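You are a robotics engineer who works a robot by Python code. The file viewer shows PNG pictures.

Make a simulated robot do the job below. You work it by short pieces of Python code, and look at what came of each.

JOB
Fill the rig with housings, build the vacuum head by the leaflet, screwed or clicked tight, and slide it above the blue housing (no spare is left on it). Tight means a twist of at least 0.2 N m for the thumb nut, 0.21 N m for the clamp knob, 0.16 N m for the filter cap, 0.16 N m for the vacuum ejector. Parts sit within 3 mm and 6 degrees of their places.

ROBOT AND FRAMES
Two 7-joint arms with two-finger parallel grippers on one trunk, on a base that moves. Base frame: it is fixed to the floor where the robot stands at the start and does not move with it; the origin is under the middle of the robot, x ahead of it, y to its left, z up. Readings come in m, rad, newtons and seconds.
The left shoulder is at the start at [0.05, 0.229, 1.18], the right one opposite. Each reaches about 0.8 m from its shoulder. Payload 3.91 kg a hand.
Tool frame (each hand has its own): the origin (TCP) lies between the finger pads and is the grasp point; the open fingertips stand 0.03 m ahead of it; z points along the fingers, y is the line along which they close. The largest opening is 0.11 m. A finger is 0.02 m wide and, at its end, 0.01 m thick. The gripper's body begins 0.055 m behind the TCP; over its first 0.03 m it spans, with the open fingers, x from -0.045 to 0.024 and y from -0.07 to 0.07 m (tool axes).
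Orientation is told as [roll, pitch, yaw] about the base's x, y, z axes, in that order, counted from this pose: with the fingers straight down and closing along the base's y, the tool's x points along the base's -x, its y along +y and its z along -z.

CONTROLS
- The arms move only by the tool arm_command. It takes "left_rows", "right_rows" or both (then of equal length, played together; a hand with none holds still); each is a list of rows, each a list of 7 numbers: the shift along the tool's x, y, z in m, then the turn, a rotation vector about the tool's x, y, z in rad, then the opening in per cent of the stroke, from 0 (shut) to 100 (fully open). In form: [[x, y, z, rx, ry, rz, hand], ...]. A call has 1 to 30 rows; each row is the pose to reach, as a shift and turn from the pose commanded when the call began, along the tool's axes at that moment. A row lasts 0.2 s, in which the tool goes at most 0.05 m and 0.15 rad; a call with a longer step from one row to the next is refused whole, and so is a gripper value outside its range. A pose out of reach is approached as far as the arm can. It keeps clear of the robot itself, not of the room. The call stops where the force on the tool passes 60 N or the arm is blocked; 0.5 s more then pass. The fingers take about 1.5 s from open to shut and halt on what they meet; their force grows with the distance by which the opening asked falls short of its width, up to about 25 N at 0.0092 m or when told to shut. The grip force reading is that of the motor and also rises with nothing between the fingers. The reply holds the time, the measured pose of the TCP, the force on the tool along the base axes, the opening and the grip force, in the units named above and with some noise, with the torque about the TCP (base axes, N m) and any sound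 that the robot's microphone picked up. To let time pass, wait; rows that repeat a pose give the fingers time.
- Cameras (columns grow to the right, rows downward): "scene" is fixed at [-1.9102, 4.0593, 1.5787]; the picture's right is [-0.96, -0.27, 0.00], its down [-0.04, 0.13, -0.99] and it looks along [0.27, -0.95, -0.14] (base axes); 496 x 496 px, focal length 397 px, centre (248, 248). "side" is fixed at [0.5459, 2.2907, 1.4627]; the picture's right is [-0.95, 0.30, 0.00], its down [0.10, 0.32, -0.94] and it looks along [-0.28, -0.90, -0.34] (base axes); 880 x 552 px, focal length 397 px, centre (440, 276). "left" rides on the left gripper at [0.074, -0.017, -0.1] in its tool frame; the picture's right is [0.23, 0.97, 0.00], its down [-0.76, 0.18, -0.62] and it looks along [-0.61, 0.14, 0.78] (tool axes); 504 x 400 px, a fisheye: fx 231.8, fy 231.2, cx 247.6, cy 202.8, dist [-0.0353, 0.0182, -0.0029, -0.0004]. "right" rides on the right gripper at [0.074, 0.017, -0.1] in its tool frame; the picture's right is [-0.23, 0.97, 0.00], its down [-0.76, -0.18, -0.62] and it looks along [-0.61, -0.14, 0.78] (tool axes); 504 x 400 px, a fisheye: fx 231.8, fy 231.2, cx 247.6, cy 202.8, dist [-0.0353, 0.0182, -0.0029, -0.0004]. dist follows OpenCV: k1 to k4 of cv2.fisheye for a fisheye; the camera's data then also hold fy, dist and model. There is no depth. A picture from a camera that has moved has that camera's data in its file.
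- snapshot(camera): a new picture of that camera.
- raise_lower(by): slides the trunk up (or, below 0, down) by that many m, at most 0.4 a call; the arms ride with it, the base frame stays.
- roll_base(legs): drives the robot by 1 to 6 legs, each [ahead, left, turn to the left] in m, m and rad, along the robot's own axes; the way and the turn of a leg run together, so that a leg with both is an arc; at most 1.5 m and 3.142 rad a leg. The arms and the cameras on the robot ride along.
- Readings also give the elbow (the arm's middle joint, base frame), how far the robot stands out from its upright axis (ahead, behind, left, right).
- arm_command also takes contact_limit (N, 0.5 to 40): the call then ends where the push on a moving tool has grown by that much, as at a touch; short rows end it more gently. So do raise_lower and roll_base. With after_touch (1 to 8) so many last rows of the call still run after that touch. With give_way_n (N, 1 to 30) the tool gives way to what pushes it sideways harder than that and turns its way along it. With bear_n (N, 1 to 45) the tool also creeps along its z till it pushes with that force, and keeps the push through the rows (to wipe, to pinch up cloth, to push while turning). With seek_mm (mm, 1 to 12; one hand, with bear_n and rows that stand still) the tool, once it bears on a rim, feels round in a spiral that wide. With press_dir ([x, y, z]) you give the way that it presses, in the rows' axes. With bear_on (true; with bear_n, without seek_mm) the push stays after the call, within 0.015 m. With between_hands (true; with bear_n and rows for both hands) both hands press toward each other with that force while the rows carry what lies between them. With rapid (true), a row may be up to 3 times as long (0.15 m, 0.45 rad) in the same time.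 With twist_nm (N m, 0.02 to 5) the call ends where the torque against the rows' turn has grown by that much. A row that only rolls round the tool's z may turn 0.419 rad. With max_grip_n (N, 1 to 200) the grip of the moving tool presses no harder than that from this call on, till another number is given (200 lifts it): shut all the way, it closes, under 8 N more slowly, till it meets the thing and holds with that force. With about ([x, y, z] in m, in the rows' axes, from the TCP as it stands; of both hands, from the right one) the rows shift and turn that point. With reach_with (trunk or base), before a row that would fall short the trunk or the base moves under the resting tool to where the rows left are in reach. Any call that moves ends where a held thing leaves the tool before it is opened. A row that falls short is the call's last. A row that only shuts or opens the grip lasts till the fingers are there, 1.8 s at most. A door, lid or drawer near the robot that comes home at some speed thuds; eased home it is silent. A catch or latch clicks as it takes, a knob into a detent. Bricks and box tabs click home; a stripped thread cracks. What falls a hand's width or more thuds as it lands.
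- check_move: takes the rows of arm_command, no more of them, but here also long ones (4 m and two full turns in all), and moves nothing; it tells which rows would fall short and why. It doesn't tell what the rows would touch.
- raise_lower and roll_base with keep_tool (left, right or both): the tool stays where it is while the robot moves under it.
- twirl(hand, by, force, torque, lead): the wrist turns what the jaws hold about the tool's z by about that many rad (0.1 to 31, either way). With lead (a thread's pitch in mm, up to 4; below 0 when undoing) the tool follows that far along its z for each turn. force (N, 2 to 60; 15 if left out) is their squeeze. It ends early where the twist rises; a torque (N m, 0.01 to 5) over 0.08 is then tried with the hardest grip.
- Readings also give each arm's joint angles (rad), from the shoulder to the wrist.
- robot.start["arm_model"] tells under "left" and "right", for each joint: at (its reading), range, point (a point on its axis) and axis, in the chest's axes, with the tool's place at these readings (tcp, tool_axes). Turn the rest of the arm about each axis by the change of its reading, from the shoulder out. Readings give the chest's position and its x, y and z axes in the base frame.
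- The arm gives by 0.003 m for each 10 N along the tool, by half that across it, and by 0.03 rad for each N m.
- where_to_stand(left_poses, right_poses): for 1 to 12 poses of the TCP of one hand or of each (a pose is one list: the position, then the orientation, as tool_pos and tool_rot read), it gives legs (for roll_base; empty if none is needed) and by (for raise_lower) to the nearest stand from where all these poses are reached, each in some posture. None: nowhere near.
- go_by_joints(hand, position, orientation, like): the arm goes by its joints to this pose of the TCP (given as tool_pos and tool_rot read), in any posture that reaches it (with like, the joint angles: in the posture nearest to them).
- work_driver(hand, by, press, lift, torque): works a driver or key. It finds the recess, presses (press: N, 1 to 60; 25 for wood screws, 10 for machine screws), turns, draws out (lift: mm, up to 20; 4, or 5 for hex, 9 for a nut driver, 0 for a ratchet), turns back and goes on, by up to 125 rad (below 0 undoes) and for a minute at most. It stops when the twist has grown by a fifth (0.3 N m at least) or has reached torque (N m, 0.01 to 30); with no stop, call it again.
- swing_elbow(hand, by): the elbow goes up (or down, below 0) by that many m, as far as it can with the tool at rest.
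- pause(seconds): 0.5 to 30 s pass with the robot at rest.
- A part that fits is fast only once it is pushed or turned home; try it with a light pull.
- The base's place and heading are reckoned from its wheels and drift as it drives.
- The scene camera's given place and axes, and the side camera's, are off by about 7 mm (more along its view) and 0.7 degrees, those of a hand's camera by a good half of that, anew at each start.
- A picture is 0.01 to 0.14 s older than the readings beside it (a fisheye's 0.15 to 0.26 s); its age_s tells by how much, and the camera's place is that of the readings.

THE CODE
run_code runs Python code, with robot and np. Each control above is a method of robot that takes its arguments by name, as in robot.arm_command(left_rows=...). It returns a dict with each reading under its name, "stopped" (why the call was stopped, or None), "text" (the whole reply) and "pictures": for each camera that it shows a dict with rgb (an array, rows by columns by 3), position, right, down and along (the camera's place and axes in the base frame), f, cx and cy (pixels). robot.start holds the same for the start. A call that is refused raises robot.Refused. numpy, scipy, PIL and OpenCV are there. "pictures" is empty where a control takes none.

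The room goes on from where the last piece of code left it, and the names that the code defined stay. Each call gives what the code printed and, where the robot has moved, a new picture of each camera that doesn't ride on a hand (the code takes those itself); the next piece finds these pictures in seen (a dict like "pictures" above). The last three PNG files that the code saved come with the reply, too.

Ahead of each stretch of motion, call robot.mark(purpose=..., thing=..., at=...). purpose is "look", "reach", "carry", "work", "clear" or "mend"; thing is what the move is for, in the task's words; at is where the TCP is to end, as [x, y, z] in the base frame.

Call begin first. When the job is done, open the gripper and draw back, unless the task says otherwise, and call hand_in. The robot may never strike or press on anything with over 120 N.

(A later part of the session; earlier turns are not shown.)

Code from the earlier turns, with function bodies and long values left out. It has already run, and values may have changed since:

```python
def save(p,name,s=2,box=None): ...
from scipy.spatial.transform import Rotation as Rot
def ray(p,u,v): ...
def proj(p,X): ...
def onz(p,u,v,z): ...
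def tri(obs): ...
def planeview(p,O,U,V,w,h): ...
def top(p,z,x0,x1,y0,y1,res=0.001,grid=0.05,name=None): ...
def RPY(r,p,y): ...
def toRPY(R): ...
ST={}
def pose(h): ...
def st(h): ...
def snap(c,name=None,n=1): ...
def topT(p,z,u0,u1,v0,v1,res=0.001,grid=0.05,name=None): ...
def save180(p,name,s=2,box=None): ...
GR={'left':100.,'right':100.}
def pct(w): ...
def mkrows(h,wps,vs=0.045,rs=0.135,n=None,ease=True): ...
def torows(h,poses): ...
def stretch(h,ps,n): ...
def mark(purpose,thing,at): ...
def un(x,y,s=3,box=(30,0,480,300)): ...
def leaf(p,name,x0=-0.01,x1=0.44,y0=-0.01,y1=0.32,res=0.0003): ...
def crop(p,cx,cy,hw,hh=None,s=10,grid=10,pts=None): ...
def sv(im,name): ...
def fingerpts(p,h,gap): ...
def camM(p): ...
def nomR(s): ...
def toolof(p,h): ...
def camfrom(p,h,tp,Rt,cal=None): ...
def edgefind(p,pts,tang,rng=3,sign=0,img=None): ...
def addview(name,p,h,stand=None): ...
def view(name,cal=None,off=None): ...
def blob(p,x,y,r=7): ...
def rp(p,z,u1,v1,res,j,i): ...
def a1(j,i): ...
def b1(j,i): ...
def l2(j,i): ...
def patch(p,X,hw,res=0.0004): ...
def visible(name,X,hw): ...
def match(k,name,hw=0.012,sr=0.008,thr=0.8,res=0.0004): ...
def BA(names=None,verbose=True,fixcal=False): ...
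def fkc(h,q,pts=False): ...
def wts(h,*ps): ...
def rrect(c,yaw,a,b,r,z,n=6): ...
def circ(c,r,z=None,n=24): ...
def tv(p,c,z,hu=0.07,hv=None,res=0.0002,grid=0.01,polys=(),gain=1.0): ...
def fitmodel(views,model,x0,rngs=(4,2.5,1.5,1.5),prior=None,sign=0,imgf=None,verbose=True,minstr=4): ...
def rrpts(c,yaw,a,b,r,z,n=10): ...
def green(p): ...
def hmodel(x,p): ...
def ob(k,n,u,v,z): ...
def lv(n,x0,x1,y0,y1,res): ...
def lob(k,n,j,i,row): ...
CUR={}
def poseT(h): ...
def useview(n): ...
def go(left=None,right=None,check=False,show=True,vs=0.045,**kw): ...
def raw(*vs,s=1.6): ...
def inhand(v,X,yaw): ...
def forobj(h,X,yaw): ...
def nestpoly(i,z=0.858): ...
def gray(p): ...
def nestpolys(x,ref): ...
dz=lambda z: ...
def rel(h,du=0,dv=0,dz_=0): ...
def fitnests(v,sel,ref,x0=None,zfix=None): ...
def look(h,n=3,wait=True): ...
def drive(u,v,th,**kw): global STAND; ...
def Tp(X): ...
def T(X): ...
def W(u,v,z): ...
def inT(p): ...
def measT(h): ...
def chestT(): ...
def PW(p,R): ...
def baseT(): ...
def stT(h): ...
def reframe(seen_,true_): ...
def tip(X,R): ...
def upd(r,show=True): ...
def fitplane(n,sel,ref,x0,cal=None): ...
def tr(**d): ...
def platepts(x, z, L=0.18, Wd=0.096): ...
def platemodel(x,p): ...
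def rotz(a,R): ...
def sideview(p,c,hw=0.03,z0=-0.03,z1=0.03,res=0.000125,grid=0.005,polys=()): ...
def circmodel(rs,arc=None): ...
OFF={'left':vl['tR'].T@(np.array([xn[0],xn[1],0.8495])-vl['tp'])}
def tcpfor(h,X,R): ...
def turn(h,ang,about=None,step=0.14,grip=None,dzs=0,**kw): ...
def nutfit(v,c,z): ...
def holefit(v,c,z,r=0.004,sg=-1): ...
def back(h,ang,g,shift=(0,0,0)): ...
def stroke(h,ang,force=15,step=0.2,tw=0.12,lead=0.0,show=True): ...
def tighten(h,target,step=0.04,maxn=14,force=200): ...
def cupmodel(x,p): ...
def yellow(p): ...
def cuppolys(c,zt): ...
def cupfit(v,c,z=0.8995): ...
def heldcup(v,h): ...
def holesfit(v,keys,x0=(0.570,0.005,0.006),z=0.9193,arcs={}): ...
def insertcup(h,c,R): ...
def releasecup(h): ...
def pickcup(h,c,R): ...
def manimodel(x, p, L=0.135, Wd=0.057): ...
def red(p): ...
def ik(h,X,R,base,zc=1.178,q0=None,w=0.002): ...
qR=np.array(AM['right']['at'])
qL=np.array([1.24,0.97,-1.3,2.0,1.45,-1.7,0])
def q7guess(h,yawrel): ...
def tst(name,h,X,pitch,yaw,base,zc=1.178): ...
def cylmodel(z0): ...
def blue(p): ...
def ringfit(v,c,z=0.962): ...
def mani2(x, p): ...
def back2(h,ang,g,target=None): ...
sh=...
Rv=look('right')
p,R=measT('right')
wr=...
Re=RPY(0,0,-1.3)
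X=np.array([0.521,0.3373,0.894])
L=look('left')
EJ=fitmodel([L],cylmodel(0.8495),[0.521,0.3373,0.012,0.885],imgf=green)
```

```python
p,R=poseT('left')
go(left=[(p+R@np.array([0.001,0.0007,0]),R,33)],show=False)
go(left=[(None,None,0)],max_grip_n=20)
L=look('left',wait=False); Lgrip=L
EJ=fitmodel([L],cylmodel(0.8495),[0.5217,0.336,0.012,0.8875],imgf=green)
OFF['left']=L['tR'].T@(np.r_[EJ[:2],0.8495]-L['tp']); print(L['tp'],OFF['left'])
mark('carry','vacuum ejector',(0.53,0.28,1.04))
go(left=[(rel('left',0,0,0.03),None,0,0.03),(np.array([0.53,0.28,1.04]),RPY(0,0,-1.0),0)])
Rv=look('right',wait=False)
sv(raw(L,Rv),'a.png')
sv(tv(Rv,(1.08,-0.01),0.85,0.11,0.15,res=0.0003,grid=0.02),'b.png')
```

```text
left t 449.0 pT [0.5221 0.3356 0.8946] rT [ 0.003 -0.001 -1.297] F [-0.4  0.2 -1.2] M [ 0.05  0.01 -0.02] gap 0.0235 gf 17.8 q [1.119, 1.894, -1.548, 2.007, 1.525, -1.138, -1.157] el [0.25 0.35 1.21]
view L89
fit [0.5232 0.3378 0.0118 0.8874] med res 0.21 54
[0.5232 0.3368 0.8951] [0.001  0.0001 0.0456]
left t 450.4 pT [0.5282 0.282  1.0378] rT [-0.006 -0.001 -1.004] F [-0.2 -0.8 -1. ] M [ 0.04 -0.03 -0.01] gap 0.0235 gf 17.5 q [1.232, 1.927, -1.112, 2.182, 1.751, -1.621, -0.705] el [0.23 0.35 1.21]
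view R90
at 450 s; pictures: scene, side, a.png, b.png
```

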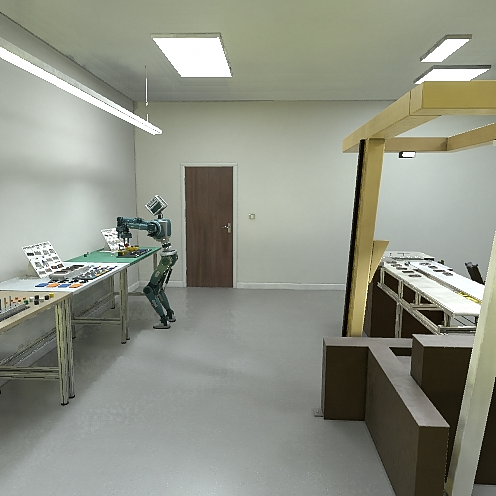

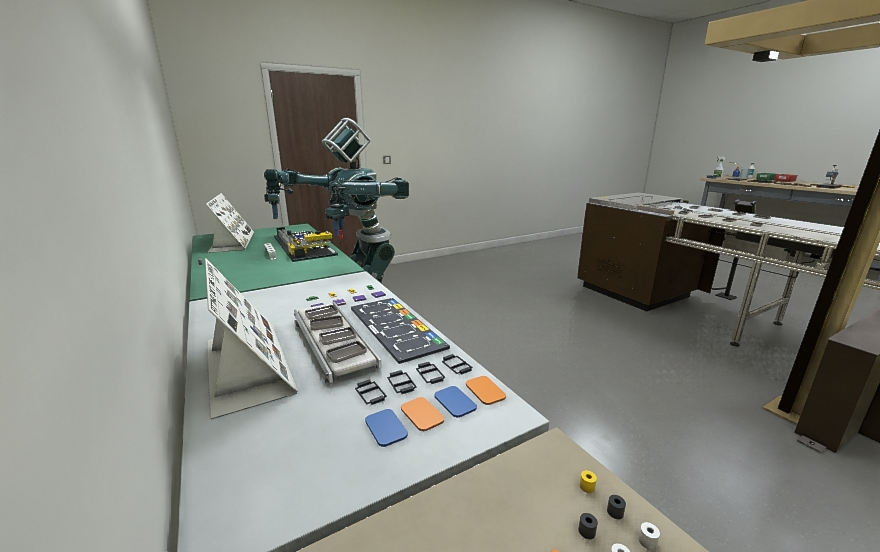

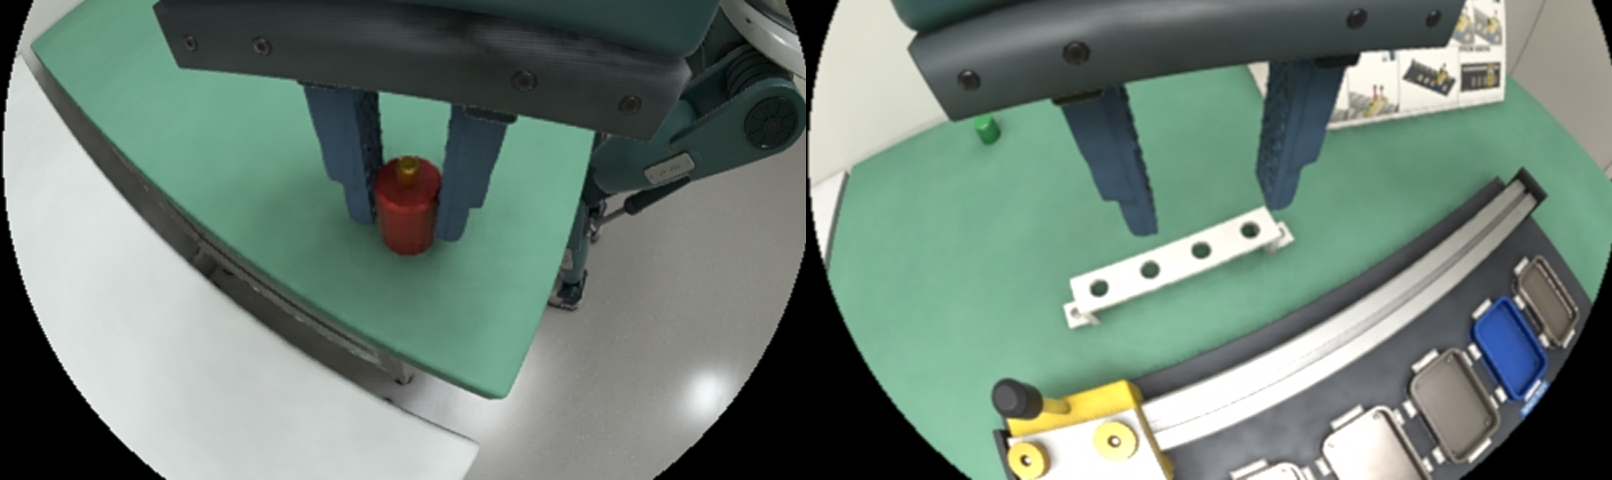

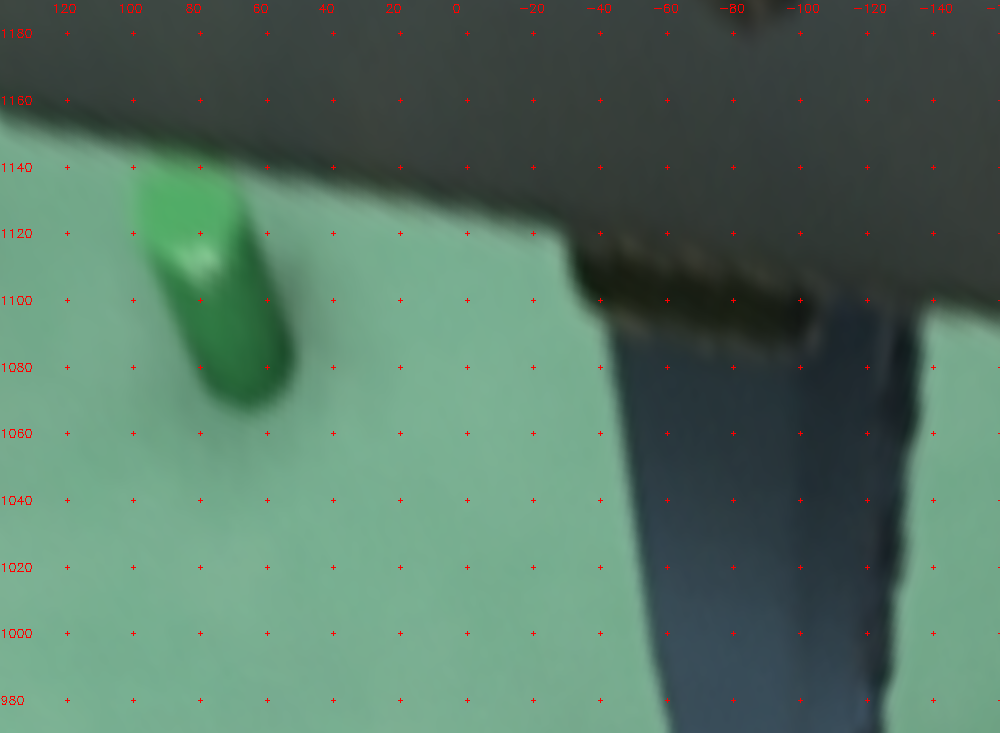

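```python
def TC(X,R,d=0.02): return np.array(X)-d*R[:,2]
def tst2(name,h,X,pitch,yaw,base,zc=1.178):
    R=RPY(0,pitch,yaw); q=(qL if h=='left' else qR).copy(); q[6]=np.clip(q7guess(h,yaw-base[2]),-2.9,2.9)
    q,e,el=ik(h,TC(X,R),R,base,zc,q); print('  %-8s p%.2f y%.1f'%(name,pitch,yaw),q,e,el)
for base in [(0.245,-0.15,1.05),(0.245,-0.17,1.05)]:
    print(base)
    for t in(-0.25,-0.35): tst2('filter','right',(1.085,-0.045,0.868),t,0.2,base)
    for t in(-0.35,-0.45): tst2('cap','right',(1.082,0.066,0.872),t,0.35,base)
    for t in(-0.35,-0.45): tst2('sil','right',(1.12,-0.09,0.87),t,0.1,base)
    for t in(-0.3,-0.42):
        for y in(0.0,-0.6,-1.2,-1.8,-2.6): tst2('ring','right',(0.519,0.004,0.985),t,y,base)
    tst2('ring','right',(0.519,0.004,0.985),0,0,base)
```

```text
(0.245, -0.15, 1.05)
  filter   p-0.25 y0.2 [ 1.26  1.01 -1.39  0.54 -1.68  1.16 -2.75] 0.0 [ 0.77 -0.2   1.13]
  filter   p-0.35 y0.2 [ 1.25  1.12 -1.46  0.77 -1.72  1.04 -2.58] 0.0 [ 0.78 -0.23  1.13]
  cap      p-0.35 y0.3 [ 1.33  0.65 -1.29  0.13 -1.8   1.05 -2.96] 0.0029 [ 0.74 -0.09  1.12]
  cap      p-0.45 y0.3 [ 1.27  0.85 -1.37  0.55 -1.85  0.98 -2.68] 0.0 [ 0.76 -0.15  1.12]
  sil      p-0.35 y0.1 [ 1.24  1.04 -1.38  0.46 -1.69  1.05 -2.75] 0.0 [ 0.77 -0.21  1.12]
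  sil      p-0.45 y0.1 [ 1.22  1.16 -1.47  0.71 -1.74  0.93 -2.55] 0.0 [ 0.77 -0.24  1.13]
  ring     p-0.30 y0.0 [ 1.66  0.63 -1.62  2.48 -1.57  1.82 -0.24] 0.0074 [ 0.74 -0.08  1.2 ]
  ring     p-0.30 y-0.6 [ 1.49  0.63 -1.46  2.4  -1.49  1.95  0.29] 0.0 [ 0.74 -0.08  1.16]
  ring     p-0.30 y-1.2 [ 1.48  0.69 -1.45  2.31 -1.37  1.89  0.76] 0.0 [ 0.75 -0.09  1.16]
  ring     p-0.30 y-1.8 [ 1.47  0.8  -1.44  2.28 -1.3   1.77  1.22] 0.0 [ 0.76 -0.13  1.16]
  ring     p-0.30 y-2.6 [ 1.47  0.99 -1.43  2.33 -1.28  1.57  1.86] 0.0 [ 0.78 -0.18  1.16]
  ring     p-0.42 y0.0 [ 1.59  0.53 -1.6   2.48 -1.61  1.97 -0.14] 0.0057 [ 0.73 -0.05  1.18]
  ring     p-0.42 y-0.6 [ 1.56  0.54 -1.56  2.34 -1.44  1.98  0.34] 0.0 [ 0.73 -0.05  1.17]
  ring     p-0.42 y-1.2 [ 1.47  0.62 -1.47  2.23 -1.32  1.97  0.78] 0.0 [ 0.74 -0.08  1.15]
  ring     p-0.42 y-1.8 [ 1.46  0.76 -1.45  2.19 -1.22  1.82  1.19] 0.0 [ 0.76 -0.12  1.15]
  ring     p-0.42 y-2.6 [ 1.45  1.01 -1.44  2.26 -1.19  1.55  1.77] 0.0 [ 0.78 -0.19  1.16]
  ring     p0.00 y0.0 [ 1.6   0.9  -1.53  2.48 -1.49  1.6  -0.51] 0.0032 [ 0.77 -0.16  1.19]
(0.245, -0.17, 1.05)
  filter   p-0.25 y0.2 [ 1.27  0.93 -1.35  0.43 -1.72  1.17 -2.78] 0.0 [ 0.77 -0.19  1.12]
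  filter   p-0.35 y0.2 [ 1.25  1.06 -1.43  0.71 -1.75  1.06 -2.59] 0.0 [ 0.77 -0.23  1.13]
  cap      p-0.35 y0.3 [ 1.35  0.63 -1.44  0.13 -1.68  1.02 -2.92] 0.0097 [ 0.74 -0.1   1.12]
  cap      p-0.45 y0.3 [ 1.29  0.74 -1.33  0.38 -1.87  0.98 -2.75] 0.0 [ 0.75 -0.13  1.12]
  sil      p-0.35 y0.1 [ 1.25  0.96 -1.34  0.36 -1.73  1.06 -2.77] 0.0 [ 0.77 -0.2   1.12]
  sil      p-0.45 y0.1 [ 1.23  1.1  -1.44  0.66 -1.77  0.95 -2.55] 0.0 [ 0.77 -0.24  1.13]
  ring     p-0.30 y0.0 [ 1.49  0.61 -1.47  2.45 -1.65  1.95 -0.28] 0.0 [ 0.74 -0.09  1.16]
  ring     p-0.30 y-0.6 [ 1.49  0.6  -1.46  2.32 -1.51  1.95  0.24] 0.0 [ 0.74 -0.09  1.16]
  ring     p-0.30 y-1.2 [ 1.48  0.65 -1.45  2.23 -1.39  1.9   0.73] 0.0 [ 0.75 -0.1   1.16]
  ring     p-0.30 y-1.8 [ 1.47  0.75 -1.44  2.2  -1.31  1.78  1.19] 0.0 [ 0.76 -0.13  1.16]
  ring     p-0.30 y-2.6 [ 1.47  0.93 -1.43  2.26 -1.29  1.58  1.85] 0.0 [ 0.77 -0.19  1.16]
  ring     p-0.42 y0.0 [ 1.58  0.52 -1.58  2.44 -1.65  1.98 -0.18] 0.0 [ 0.73 -0.07  1.18]
  ring     p-0.42 y-0.6 [ 1.56  0.52 -1.57  2.27 -1.46  1.98  0.29] 0.0 [ 0.73 -0.07  1.18]
  ring     p-0.42 y-1.2 [ 1.47  0.58 -1.47  2.15 -1.34  1.98  0.74] 0.0 [ 0.74 -0.08  1.15]
  ring     p-0.42 y-1.8 [ 1.46  0.71 -1.45  2.11 -1.23  1.83  1.17] 0.0 [ 0.75 -0.12  1.15]
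  ring     p-0.42 y-2.6 [ 1.45  0.95 -1.44  2.19 -1.19  1.56  1.76] 0.0 [ 0.77 -0.19  1.16]
  ring     p0.00 y0.0 [ 1.49  0.85 -1.42  2.43 -1.53  1.67 -0.52] 0.0 [ 0.77 -0.16  1.16]
at 450 s; pictures: none, as the robot has not moved
```

```python
mark('reach','filter',(1.05,-0.052,0.96))
r=drive(0.245,-0.158,1.05,keep_tool='right')
Rv=look('right',wait=False)
sv(raw(Rv),'a.png')
R90=view('R90')
sv(np.hstack([tv(R90,(0.75,-0.07),0.888,0.09,0.13,res=0.0004,grid=0.02),tv(Rv,(0.75,-0.07),0.888,0.09,0.13,res=0.0004,grid=0.02)]),'b.png')
```

```text
base [ 0.2429 -0.1579  1.0928] trunk [-0.393, 0.11]
left t 459.4 pT [-0.0428  0.2869  1.0383] rT [-0.004 -0.002  0.096] F [-0.2 -0.2 -1. ] M [-0.02 -0.01 -0.02] gap 0.0235 gf 17.6 q [1.232, 1.927, -1.115, 2.182, 1.749, -1.62, -0.707] el [-0.24  0.06  1.21]
right t 459.4 pT [ 0.7495 -0.1021  1.0705] rT [ 0.001 -0.049 -0.159] F [-0.3  0.7  0. ] M [ 0.02 -0.01 -0.01] gap 0.0423 gf 0.0 q [1.677, 1.738, -1.335, 2.225, -1.424, 1.857, -1.398] el [ 0.73 -0.39  1.18]
view R91
at 459 s; pictures: scene, side, a.png, b.png
```

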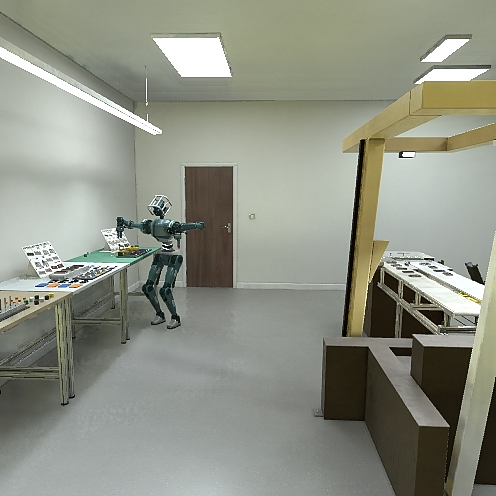

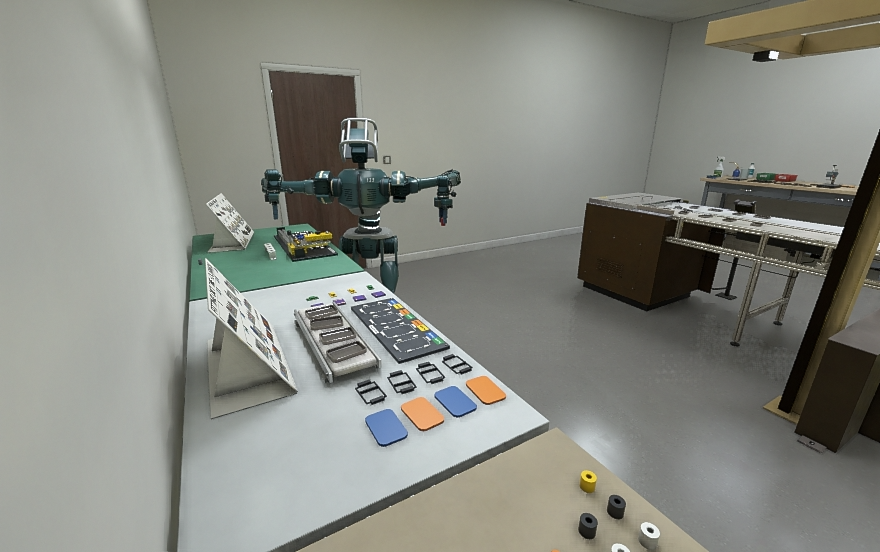

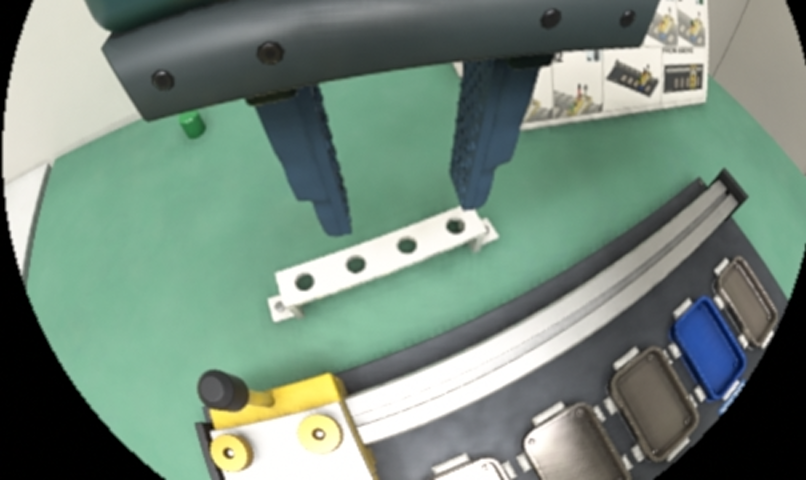

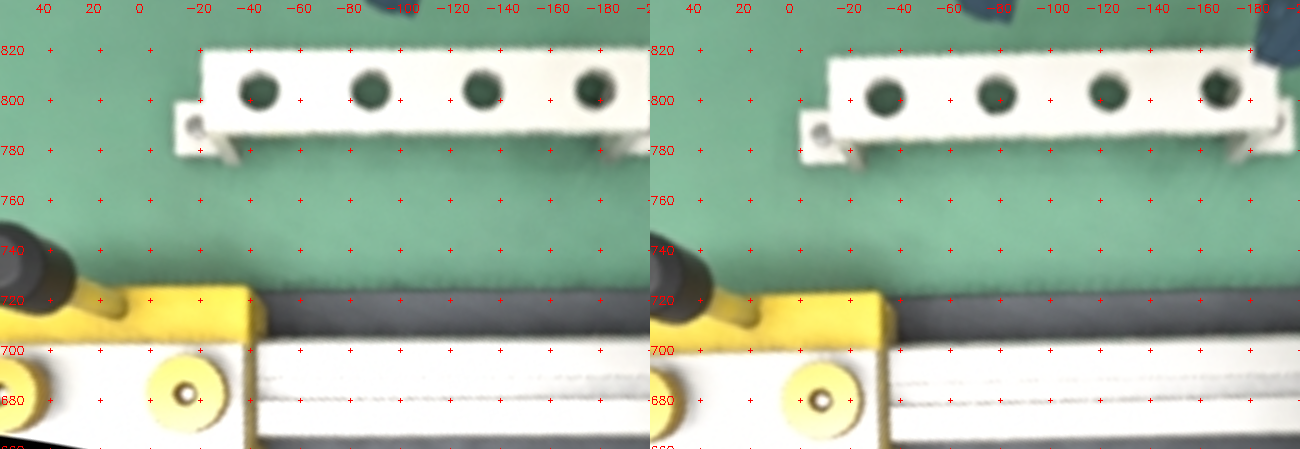

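```python
A=[];B=[]
for c0,c1,z,r_,sg in [((0.804,-0.0435),(0.8012,-0.034),0.888,0.0075,1),((0.804,-0.0885),(0.802,-0.0785),0.888,0.0075,1),((0.804,-0.133),(0.803,-0.1235),0.888,0.0075,1),((0.8045,-0.178),(0.804,-0.168),0.888,0.0075,1)]:
    A.append(holefit(R90,c0,z,r_,sg)[:3]); B.append(holefit(Rv,c1,z,r_,sg)[:3])
reframe(B,A)
print(baseT())
Rf=RPY(0,-0.3,0.15); F0=np.array([1.085,-0.045,0.868])
H=TC(F0,Rf)-0.075*Rf[:,2]; print(H)
wr=[(np.array([0.93,-0.075,1.03]),RPY(0,-0.22,0.03),38),(H,Rf,38,0.035)]
go(right=wr,check=True)
```

```text
fit [ 0.8036 -0.0435  0.888   1.0229] med res 0.09 40
fit [ 0.8009 -0.034   0.888   1.0201] med res 0.08 40
fit [ 0.804  -0.0882  0.888   1.0404] med res 0.06 40
fit [ 0.8021 -0.0786  0.888   1.0195] med res 0.07 40
fit [ 0.8041 -0.133   0.888   1.0441] med res 0.04 40
fit [ 0.803  -0.1233  0.888   0.9879] med res 0.12 40
fit [ 0.8044 -0.1781  0.888   1.045 ] med res 0.12 40
fit [ 0.8042 -0.1682  0.888   1.0136] med res 0.15 40
reframe -0.018 [ 0.0015 -0.0097] res [[0.0, -0.0002], [0.0, -0.0], [-0.0, -0.0], [0.0, 0.0003]]
(np.float64(0.24347644304969232), np.float64(-0.1575142058670984), np.float64(1.0748637819273223))
[ 1.0572 -0.0492  0.9588]
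10 rows: every row is in reach
at 459 s; pictures: scene, side
```

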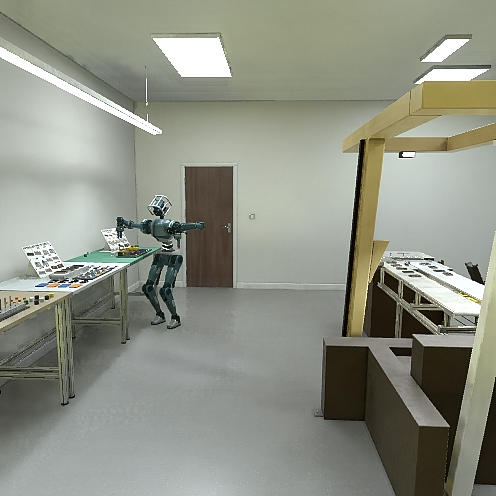

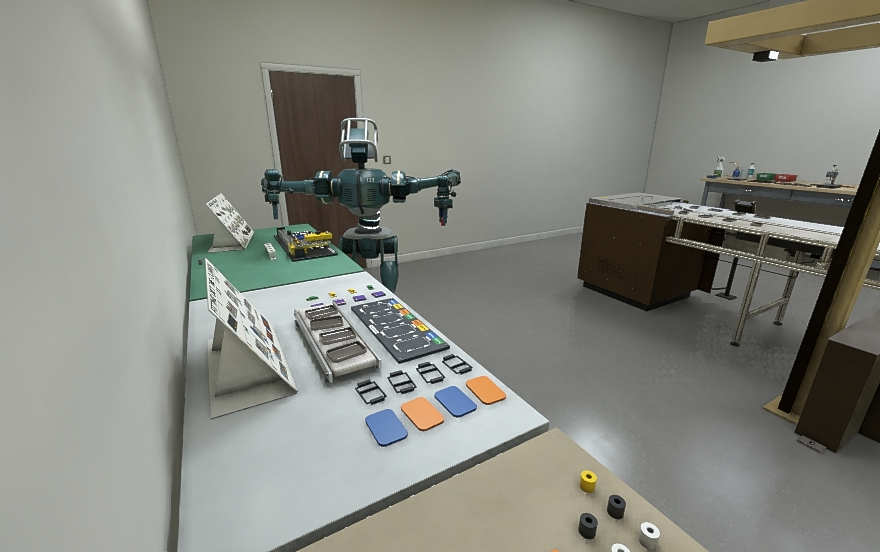

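```python
Rf=RPY(0,-0.28,0.15); H=TC(F0,Rf)-0.065*Rf[:,2]
go(right=[(np.array([0.93,-0.075,1.03]),RPY(0,-0.22,0.03),36),(H,Rf,34,0.035)])
Rv=look('right')
sv(raw(Rv),'a.png')
sv(tv(Rv,(1.11,-0.01),0.8495,0.08,0.13,res=0.00025,grid=0.01),'b.png')
```

```text
right t 462.0 pT [ 1.0618 -0.05    0.9516] rT [ 0.002 -0.278  0.153] F [ 0.   0.6 -0.3] M [-0.   -0.02 -0.03] gap 0.0375 gf 0.1 q [1.419, 1.218, -1.485, 0.906, -1.74, 1.265, -2.506] el [ 0.78 -0.25  1.16]
view R92
at 463 s; pictures: scene, side, a.png, b.png
```

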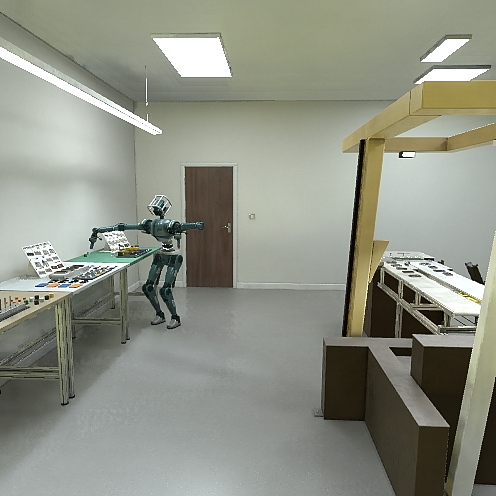

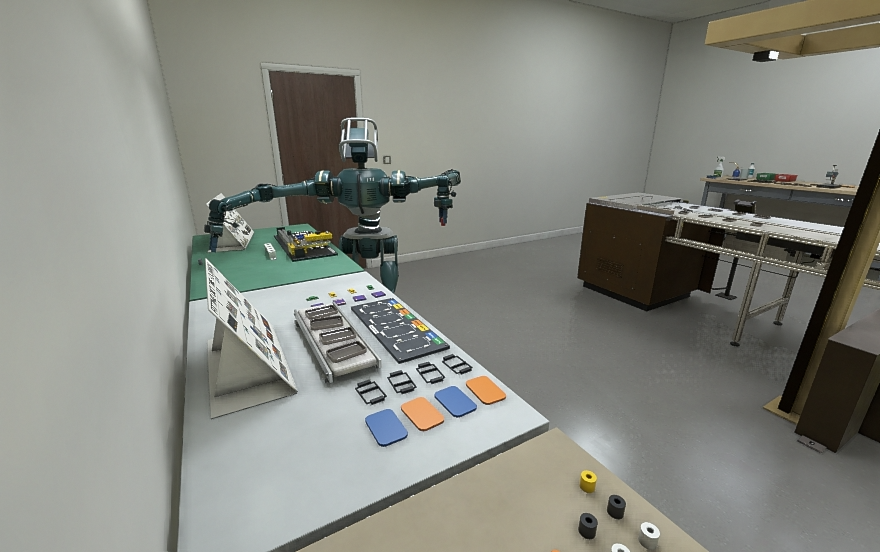

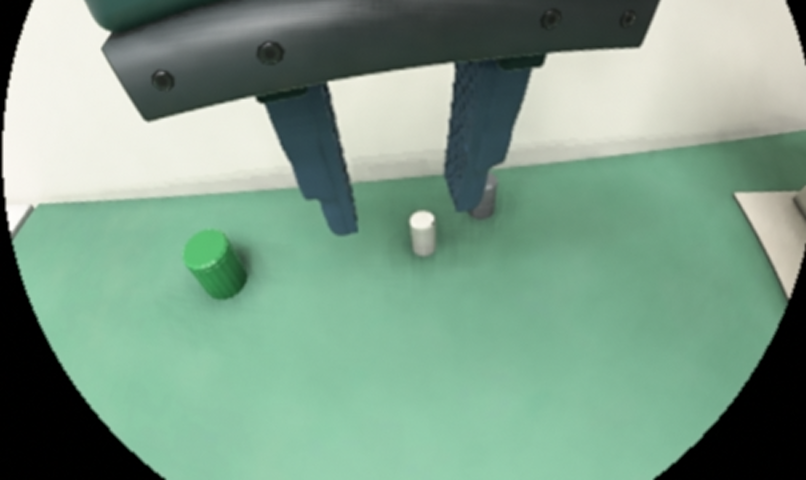

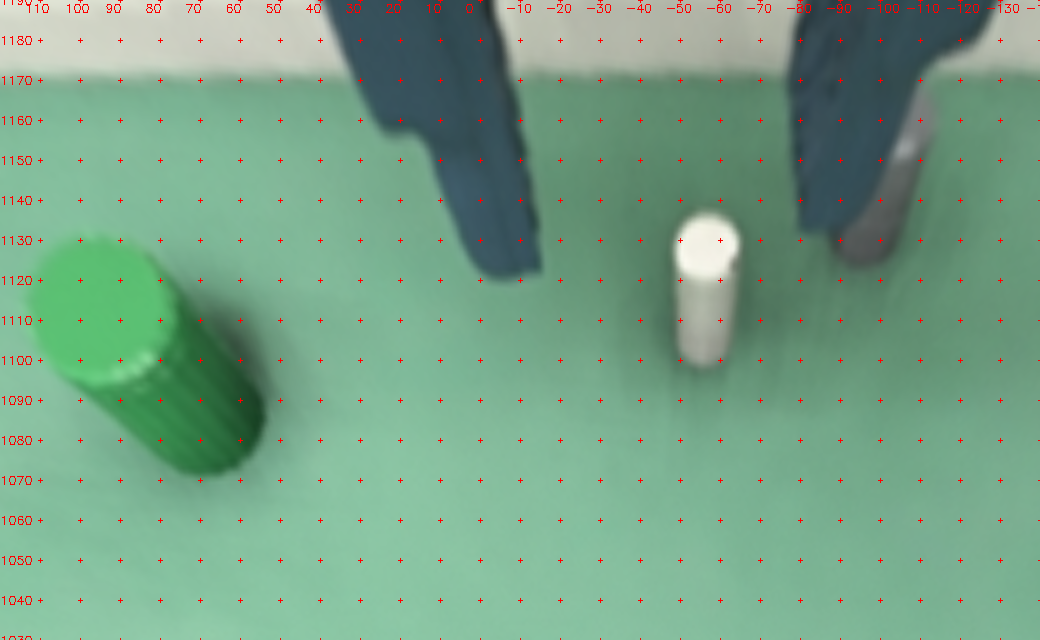

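```python
def redch(p): return p['rgb'][...,0].astype(float)
FI=fitmodel([Rv],cylmodel(0.8495),[1.105,-0.056,0.0068,0.874],imgf=redch,rngs=(2,1.5,1.5))
CP=fitmodel([Rv],cylmodel(0.8495),[1.086,0.069,0.0145,0.884],imgf=redch,rngs=(2,1.5,1.5))
R92=Rv
sv(np.hstack([tv(Rv,(1.118,-0.07),0.8495,0.05,0.045,res=0.00015,polys=[circ(FI,FI[2],0.8495),circ(FI,FI[2],FI[3]),circ((1.1315,-0.096),0.0085,0.8495),circ((1.1315,-0.096),0.0085,0.877)]),tv(Rv,(1.1,0.08),0.8495,0.05,0.045,res=0.00015,polys=[circ(CP,CP[2],0.8495),circ(CP,CP[2],CP[3])])]),'a.png')
b=baseT()
for t in(-0.28,-0.33,-0.38): tst2('filter','right',(FI[0],FI[1],0.870),t,0.15,b)
for t in(-0.4,-0.45): tst2('cap','right',(CP[0],CP[1],0.876),t,0.4,b)
for t in(-0.4,-0.45): tst2('sil','right',(1.1315,-0.096,0.87),t,0.1,b)
```

```text
fit [ 1.1054 -0.0558  0.0065  0.874 ] med res 0.08 54
fit [1.086  0.0688 0.0149 0.8808] med res 0.17 54
  filter   p-0.28 y0.1 [ 1.27  0.92 -1.31  0.27 -1.71  1.13 -2.87] 0.0 [ 0.77 -0.16  1.12]
  filter   p-0.33 y0.1 [ 1.25  1.03 -1.39  0.5  -1.7   1.08 -2.72] 0.0 [ 0.77 -0.2   1.13]
  filter   p-0.38 y0.1 [ 1.24  1.1  -1.43  0.64 -1.72  1.02 -2.62] 0.0 [ 0.78 -0.22  1.13]
  cap      p-0.40 y0.4 [ 1.31  0.72 -1.29  0.22 -1.79  1.01 -2.96] 0.0 [ 0.75 -0.1   1.12]
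  cap      p-0.45 y0.4 [ 1.28  0.85 -1.35  0.48 -1.81  0.97 -2.79] 0.0 [ 0.76 -0.14  1.12]
  sil      p-0.40 y0.1 [ 1.22  1.06 -1.38  0.43 -1.68  0.99 -2.76] 0.0 [ 0.77 -0.21  1.12]
  sil      p-0.45 y0.1 [ 1.21  1.13 -1.44  0.58 -1.7   0.93 -2.65] 0.0 [ 0.78 -0.23  1.13]
at 463 s; pictures: a.png
```

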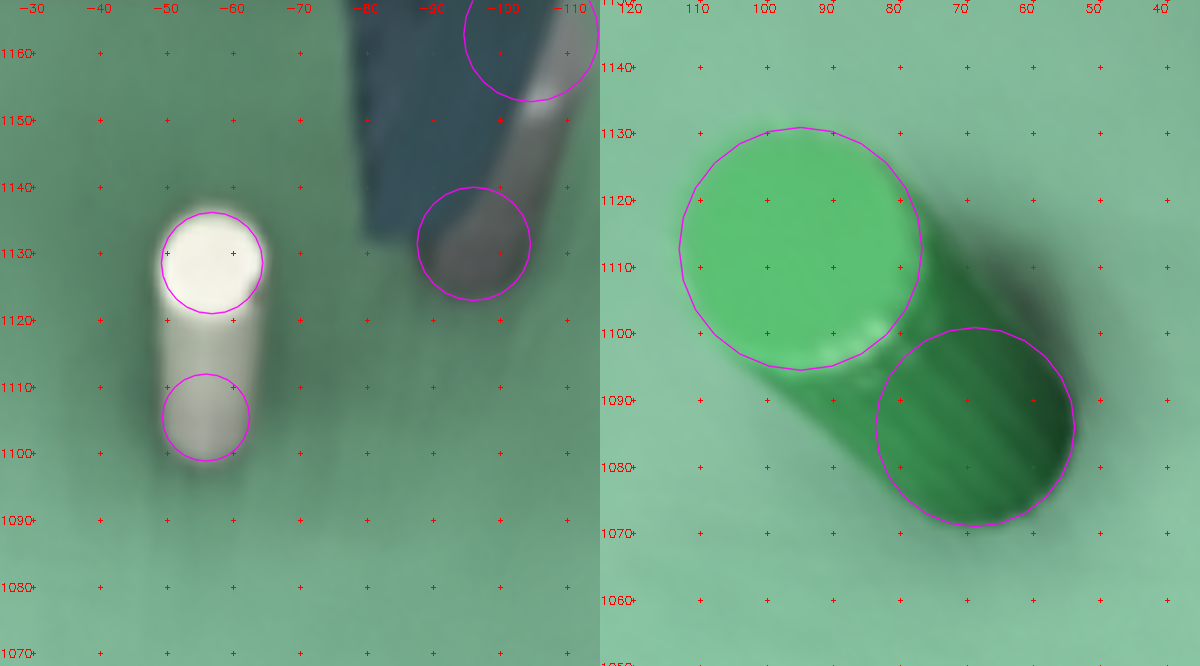

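```python
useview('R92')
Rf=RPY(0,-0.33,0.15); X=TC((FI[0],FI[1],0.8695),Rf,0.025)
wr=[(X-0.025*Rf[:,2]+dz(0.003),Rf,28,0.02),(X,Rf,27,0.01)]
go(right=wr,check=True)
mark('reach','filter',X)
go(right=wr)
Rv=look('right')
FI2=fitmodel([Rv],cylmodel(0.8495),FI,imgf=redch,rngs=(4,2,1.5))
print(Rv['tp'],X,Rv['tR'].T@(np.r_[FI2[:2],0.8695]-Rv['tp']))
sv(raw(Rv),'a.png')
sv(tv(Rv,(1.128,-0.075),0.8495,0.06,0.055,res=0.00015,polys=[circ(FI2,FI2[2],0.8495),circ(FI2,FI2[2],FI2[3]),circ((1.1315,-0.096),0.0085,0.8495),circ((1.1315,-0.096),0.0085,0.877)]),'b.png')
```

```text
6 rows: every row is in reach
right t 464.2 pT [ 1.0962 -0.0566  0.8922] rT [-0.003 -0.333  0.155] F [-1.1 -0.7  0.2] M [0. 0. 0.] gap 0.0304 gf 0.0 q [1.283, 1.08, -1.475, 0.599, -1.672, 1.072, -2.663] el [ 0.78 -0.21  1.13]
view R93
fit [ 1.1034 -0.0566  0.0062  0.8744] med res 0.12 54
[ 1.0951 -0.0576  0.8912] [ 1.0974 -0.057   0.8932] [-0.0008 -0.0002  0.0232]
at 465 s; pictures: scene, side, a.png, b.png
```

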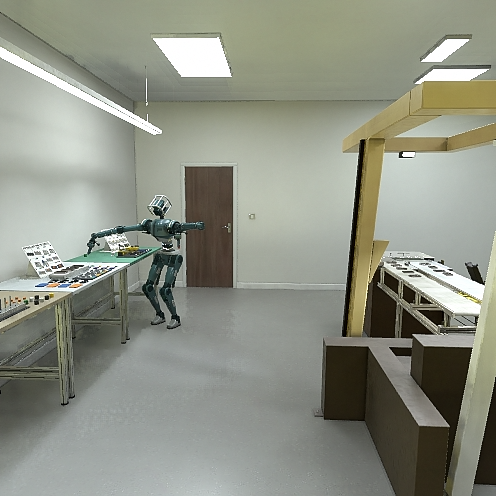

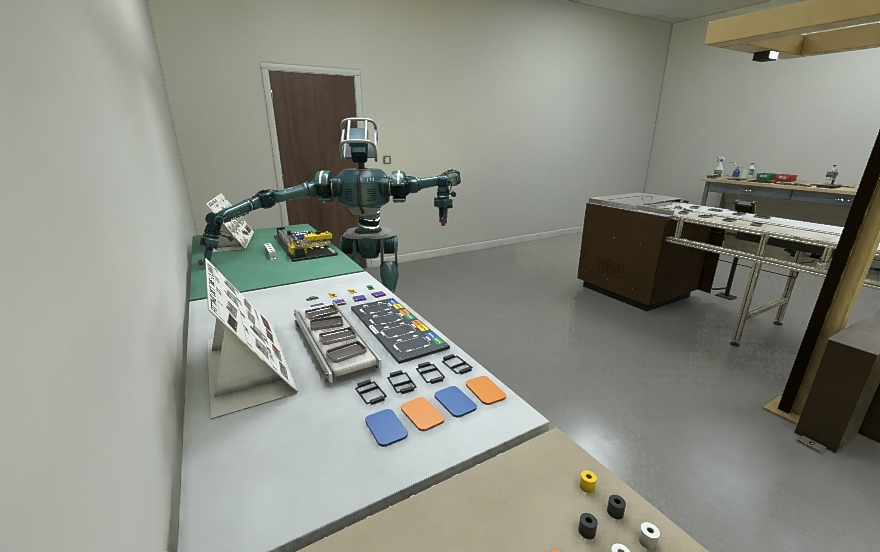

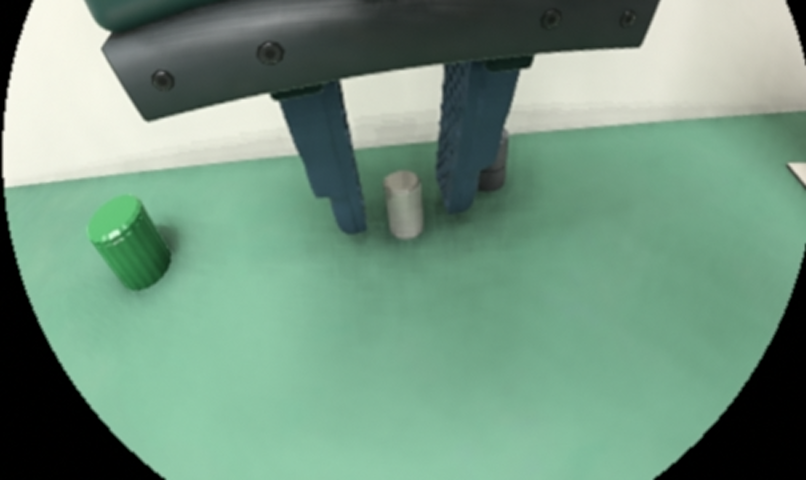

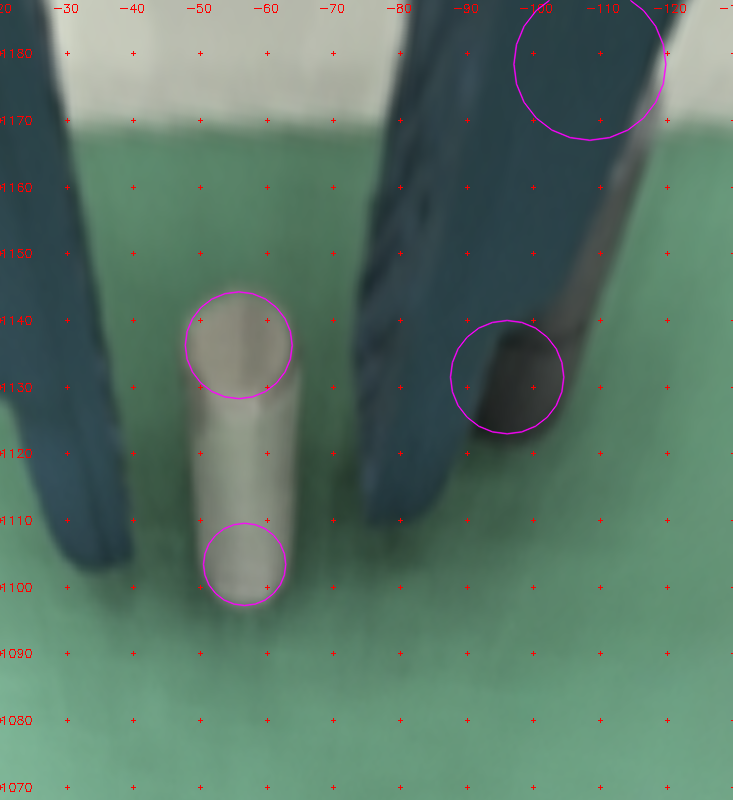

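```python
go(right=[(None,None,0)],max_grip_n=12)
Rv=look('right',wait=False); Rfg=Rv
FI2=fitmodel([Rv],cylmodel(0.8495),FI2,imgf=redch,rngs=(2,1.5))
OFF['right']=Rv['tR'].T@(np.r_[FI2[:2],0.8495]-Rv['tp']); print(OFF['right'],toRPY(Rv['tR']))
Rg=RPY(0,-0.333,0.155); Rr=RPY(0,-0.333,-1.25)
RING=np.array([0.5195,0.003,0.954])
H=tcpfor('right',RING+dz(0.027),Rr); print(H)
p,_=poseT('right')
wr=[(p+np.array([-0.004,0,0.03]),Rg,0,0.02),(np.array([0.95,-0.06,1.01]),rotz(-0.15,Rg),0),(np.array([0.74,-0.04,1.08]),rotz(-0.7,Rg),0),(np.array([0.56,0.005,1.055]),rotz(0.1,Rr),0),(H,Rr,0,0.025)]
r=go(right=wr,check=True)
if 'every row' in r['text']:
    mark('carry','filter',H)
    go(right=wr)
    Rv=look('right')
    sv(raw(Rfg,Rv),'a.png')
    sv(tv(Rv,RING,0.962,0.035,res=0.0001,grid=0.005),'b.png')
```

```text
right t 466.1 pT [ 1.0963 -0.0566  0.8925] rT [-0.003 -0.335  0.153] F [ 0.3 -0.3  1.6] M [ 0.01 -0.04 -0.01] gap 0.0128 gf 10.1 q [1.283, 1.08, -1.475, 0.599, -1.672, 1.07, -2.662] el [ 0.78 -0.21  1.13]
view R94
fit [ 1.1036 -0.0566  0.0064  0.8741] med res 0.35 51
[ 0.0057 -0.0003  0.0423] [-0.0009 -0.3344  0.152 ]
[0.5171 0.0111 1.0228]
19 rows: every row is in reach
right t 470.5 pT [0.5197 0.0122 1.0251] rT [-0.005 -0.336 -1.249] F [-0.3 -0.1 -1.2] M [ 0.02  0.01 -0.02] gap 0.0127 gf 12.5 q [1.967, 0.675, -1.862, 2.258, -1.136, 1.607, 0.674] el [ 0.74 -0.1   1.27]
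view R95
at 471 s; pictures: scene, side, a.png, b.png
```

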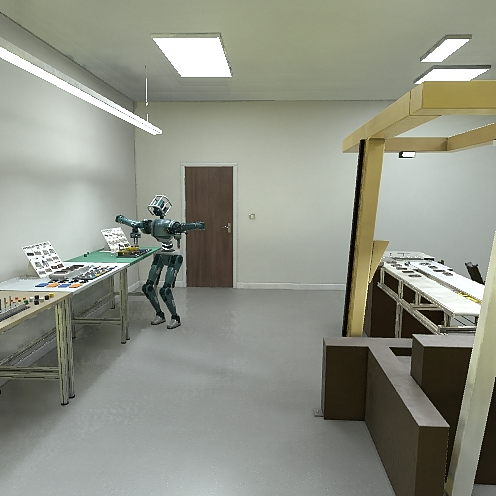

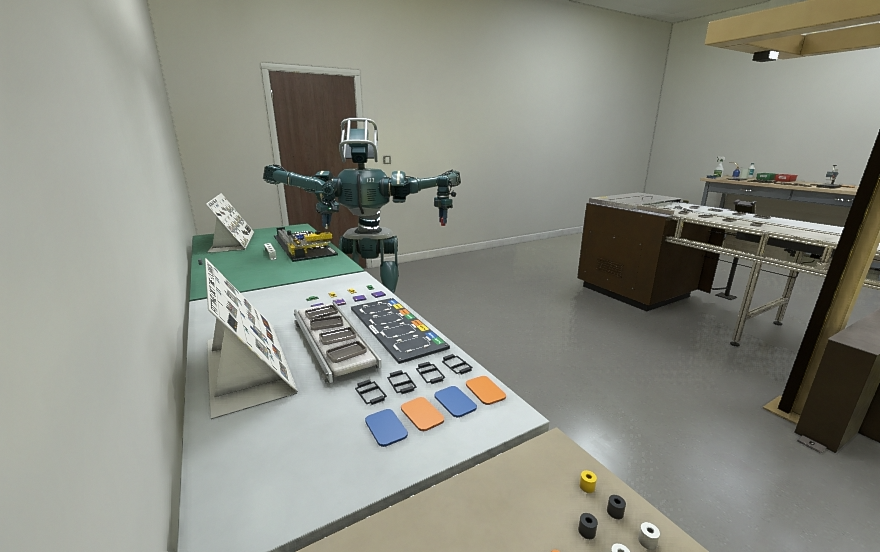

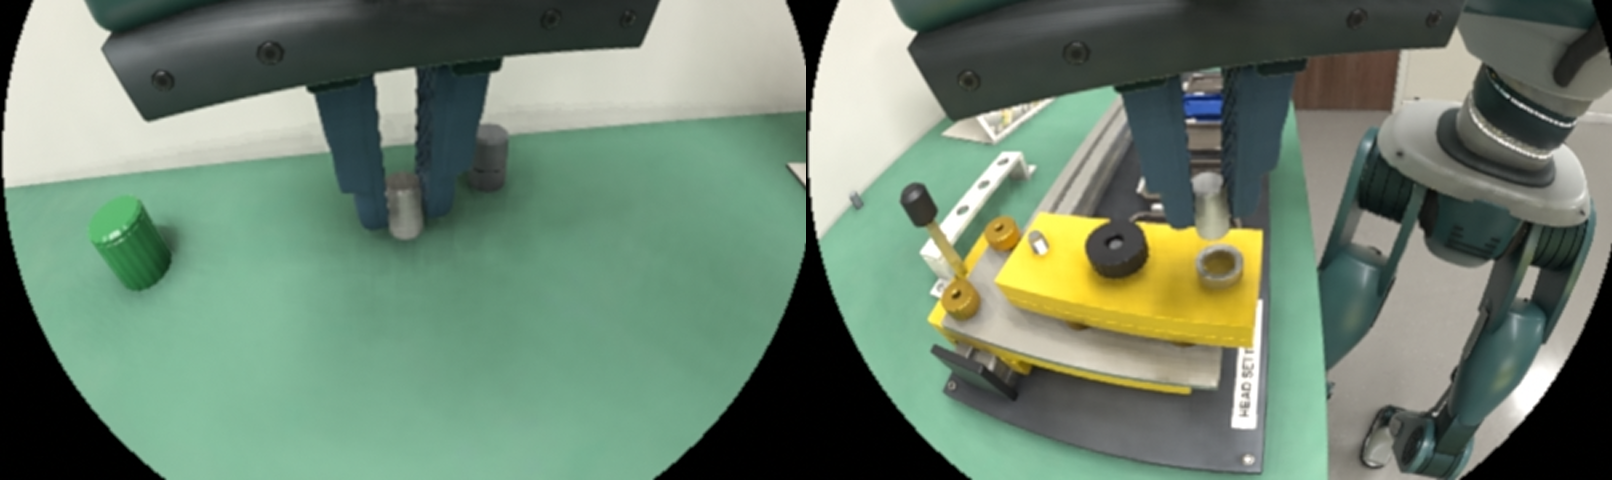

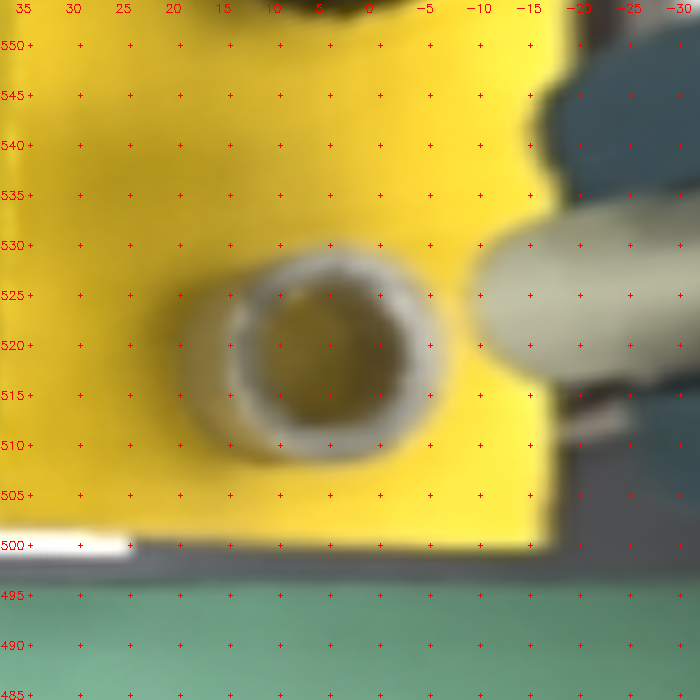

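```python
R95=Rv
def mani3(x,p):
    Rz=Rot.from_euler('z',x[2]).as_matrix();Ps=[];Ts=[]
    s=np.linspace(.03,.063,10); Ps.append(np.c_[s,0*s-x[4]/2,0*s]);Ts.append(np.c_[0*s+1,0*s,0*s])
    s=np.linspace(-.066,-.061,3); Ps.append(np.c_[s,0*s-x[4]/2,0*s]);Ts.append(np.c_[0*s+1,0*s,0*s])
    s=np.linspace(-.06,.06,20); Ps.append(np.c_[s,0*s+x[4]/2,0*s-0.0215]);Ts.append(np.c_[0*s-1,0*s,0*s])
    s=np.linspace(-.024,.024,14); Ps.append(np.c_[0*s-0.0675,s,0*s]);Ts.append(np.c_[0*s,0*s-1,0*s])
    Ps.append(np.c_[0*s+0.0675,s,0*s]);Ts.append(np.c_[0*s,0*s+1,0*s])
    return np.vstack(Ps)@Rz.T+[x[0],x[1],x[3]],np.vstack(Ts)@Rz.T
m=fitmodel([Rv],mani3,[0.568,0.004,0,0.954,0.0575],prior=[1,1,1,1,1e-4],imgf=yellow)
rg=fitmodel([Rv],circmodel([0.0107],arc=1.9),[0.519,0.004,0.962,1],prior=[1,1,1e-5,.05],rngs=(2,1.5),imgf=blue)
print('filter bottom',Rv['tp']+Rv['tR']@OFF['right'],Rv['tp'],Rv['position'])
fb=Rv['tp']+Rv['tR']@OFF['right']
sv(tv(Rv,(0.565,0.0),0.954,0.08,0.07,res=0.00018,polys=[rrect(m,m[2],0.135,m[4],0.001,m[3]),rrect(m,m[2],0.135,m[4],0.001,m[3]-0.0215),circ(rg,0.0107),circ(rg,0.0107,0.954),circ(fb,0.0065),circ(fb,0.0065,fb[2]+0.0245)]),'a.png')
```

```text
fit [ 0.5671  0.0047 -0.0451  0.9578  0.0579] med res 0.33 66
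fit [0.5193 0.0034 0.962  0.9921] med res 0.44 40
filter bottom [0.5204 0.0044 0.9837] [0.5182 0.0126 1.0255] [0.4998 0.1125 1.0919]
at 471 s; pictures: a.png
```

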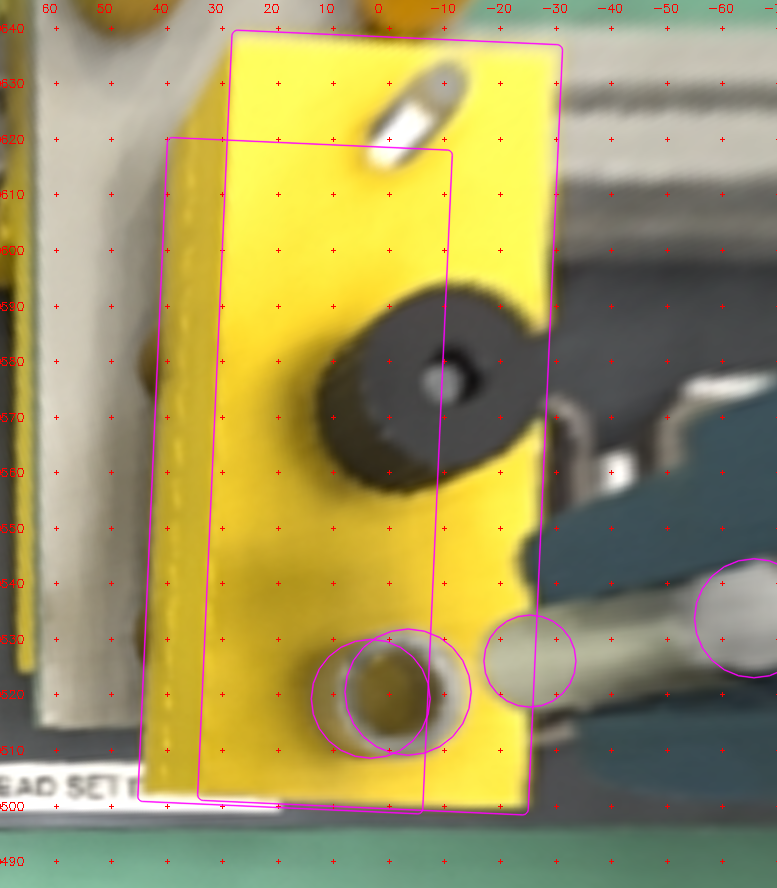

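```python
useview('R95')
RING=np.array([0.519,0.0048,0.954])
mark('carry','filter',tcpfor('right',RING,Rr))
go(right=[(tcpfor('right',RING+dz(0.013),Rr),Rr,0,0.007)])
Rv=look('right'); fb=Rv['tp']+Rv['tR']@OFF['right']
rg=fitmodel([Rv],circmodel([0.0107],arc=1.9),[0.519,0.004,0.962,1],prior=[1,1,1e-5,.05],rngs=(2,1.5),imgf=blue)
print(fb,Rv['tp'])
sv(tv(Rv,RING,0.962,0.03,res=0.0001,grid=0.005,polys=[circ(fb,0.0065),circ(fb,0.0065,0.962)]),'b.png')
```

```text
right t 471.8 pT [0.5165 0.0135 1.0072] rT [ 0.007 -0.331 -1.256] F [-0.8 -0.9  0. ] M [0.01 0.03 0.01] gap 0.0127 gf 11.9 q [1.936, 0.658, -1.885, 2.267, -1.189, 1.58, 0.7] el [ 0.74 -0.09  1.26]
view R96
fit [0.5196 0.004  0.962  1.0206] med res 0.30 38
[0.5192 0.0055 0.9681] [0.5167 0.0133 1.01  ]
at 472 s; pictures: scene, side, b.png
```

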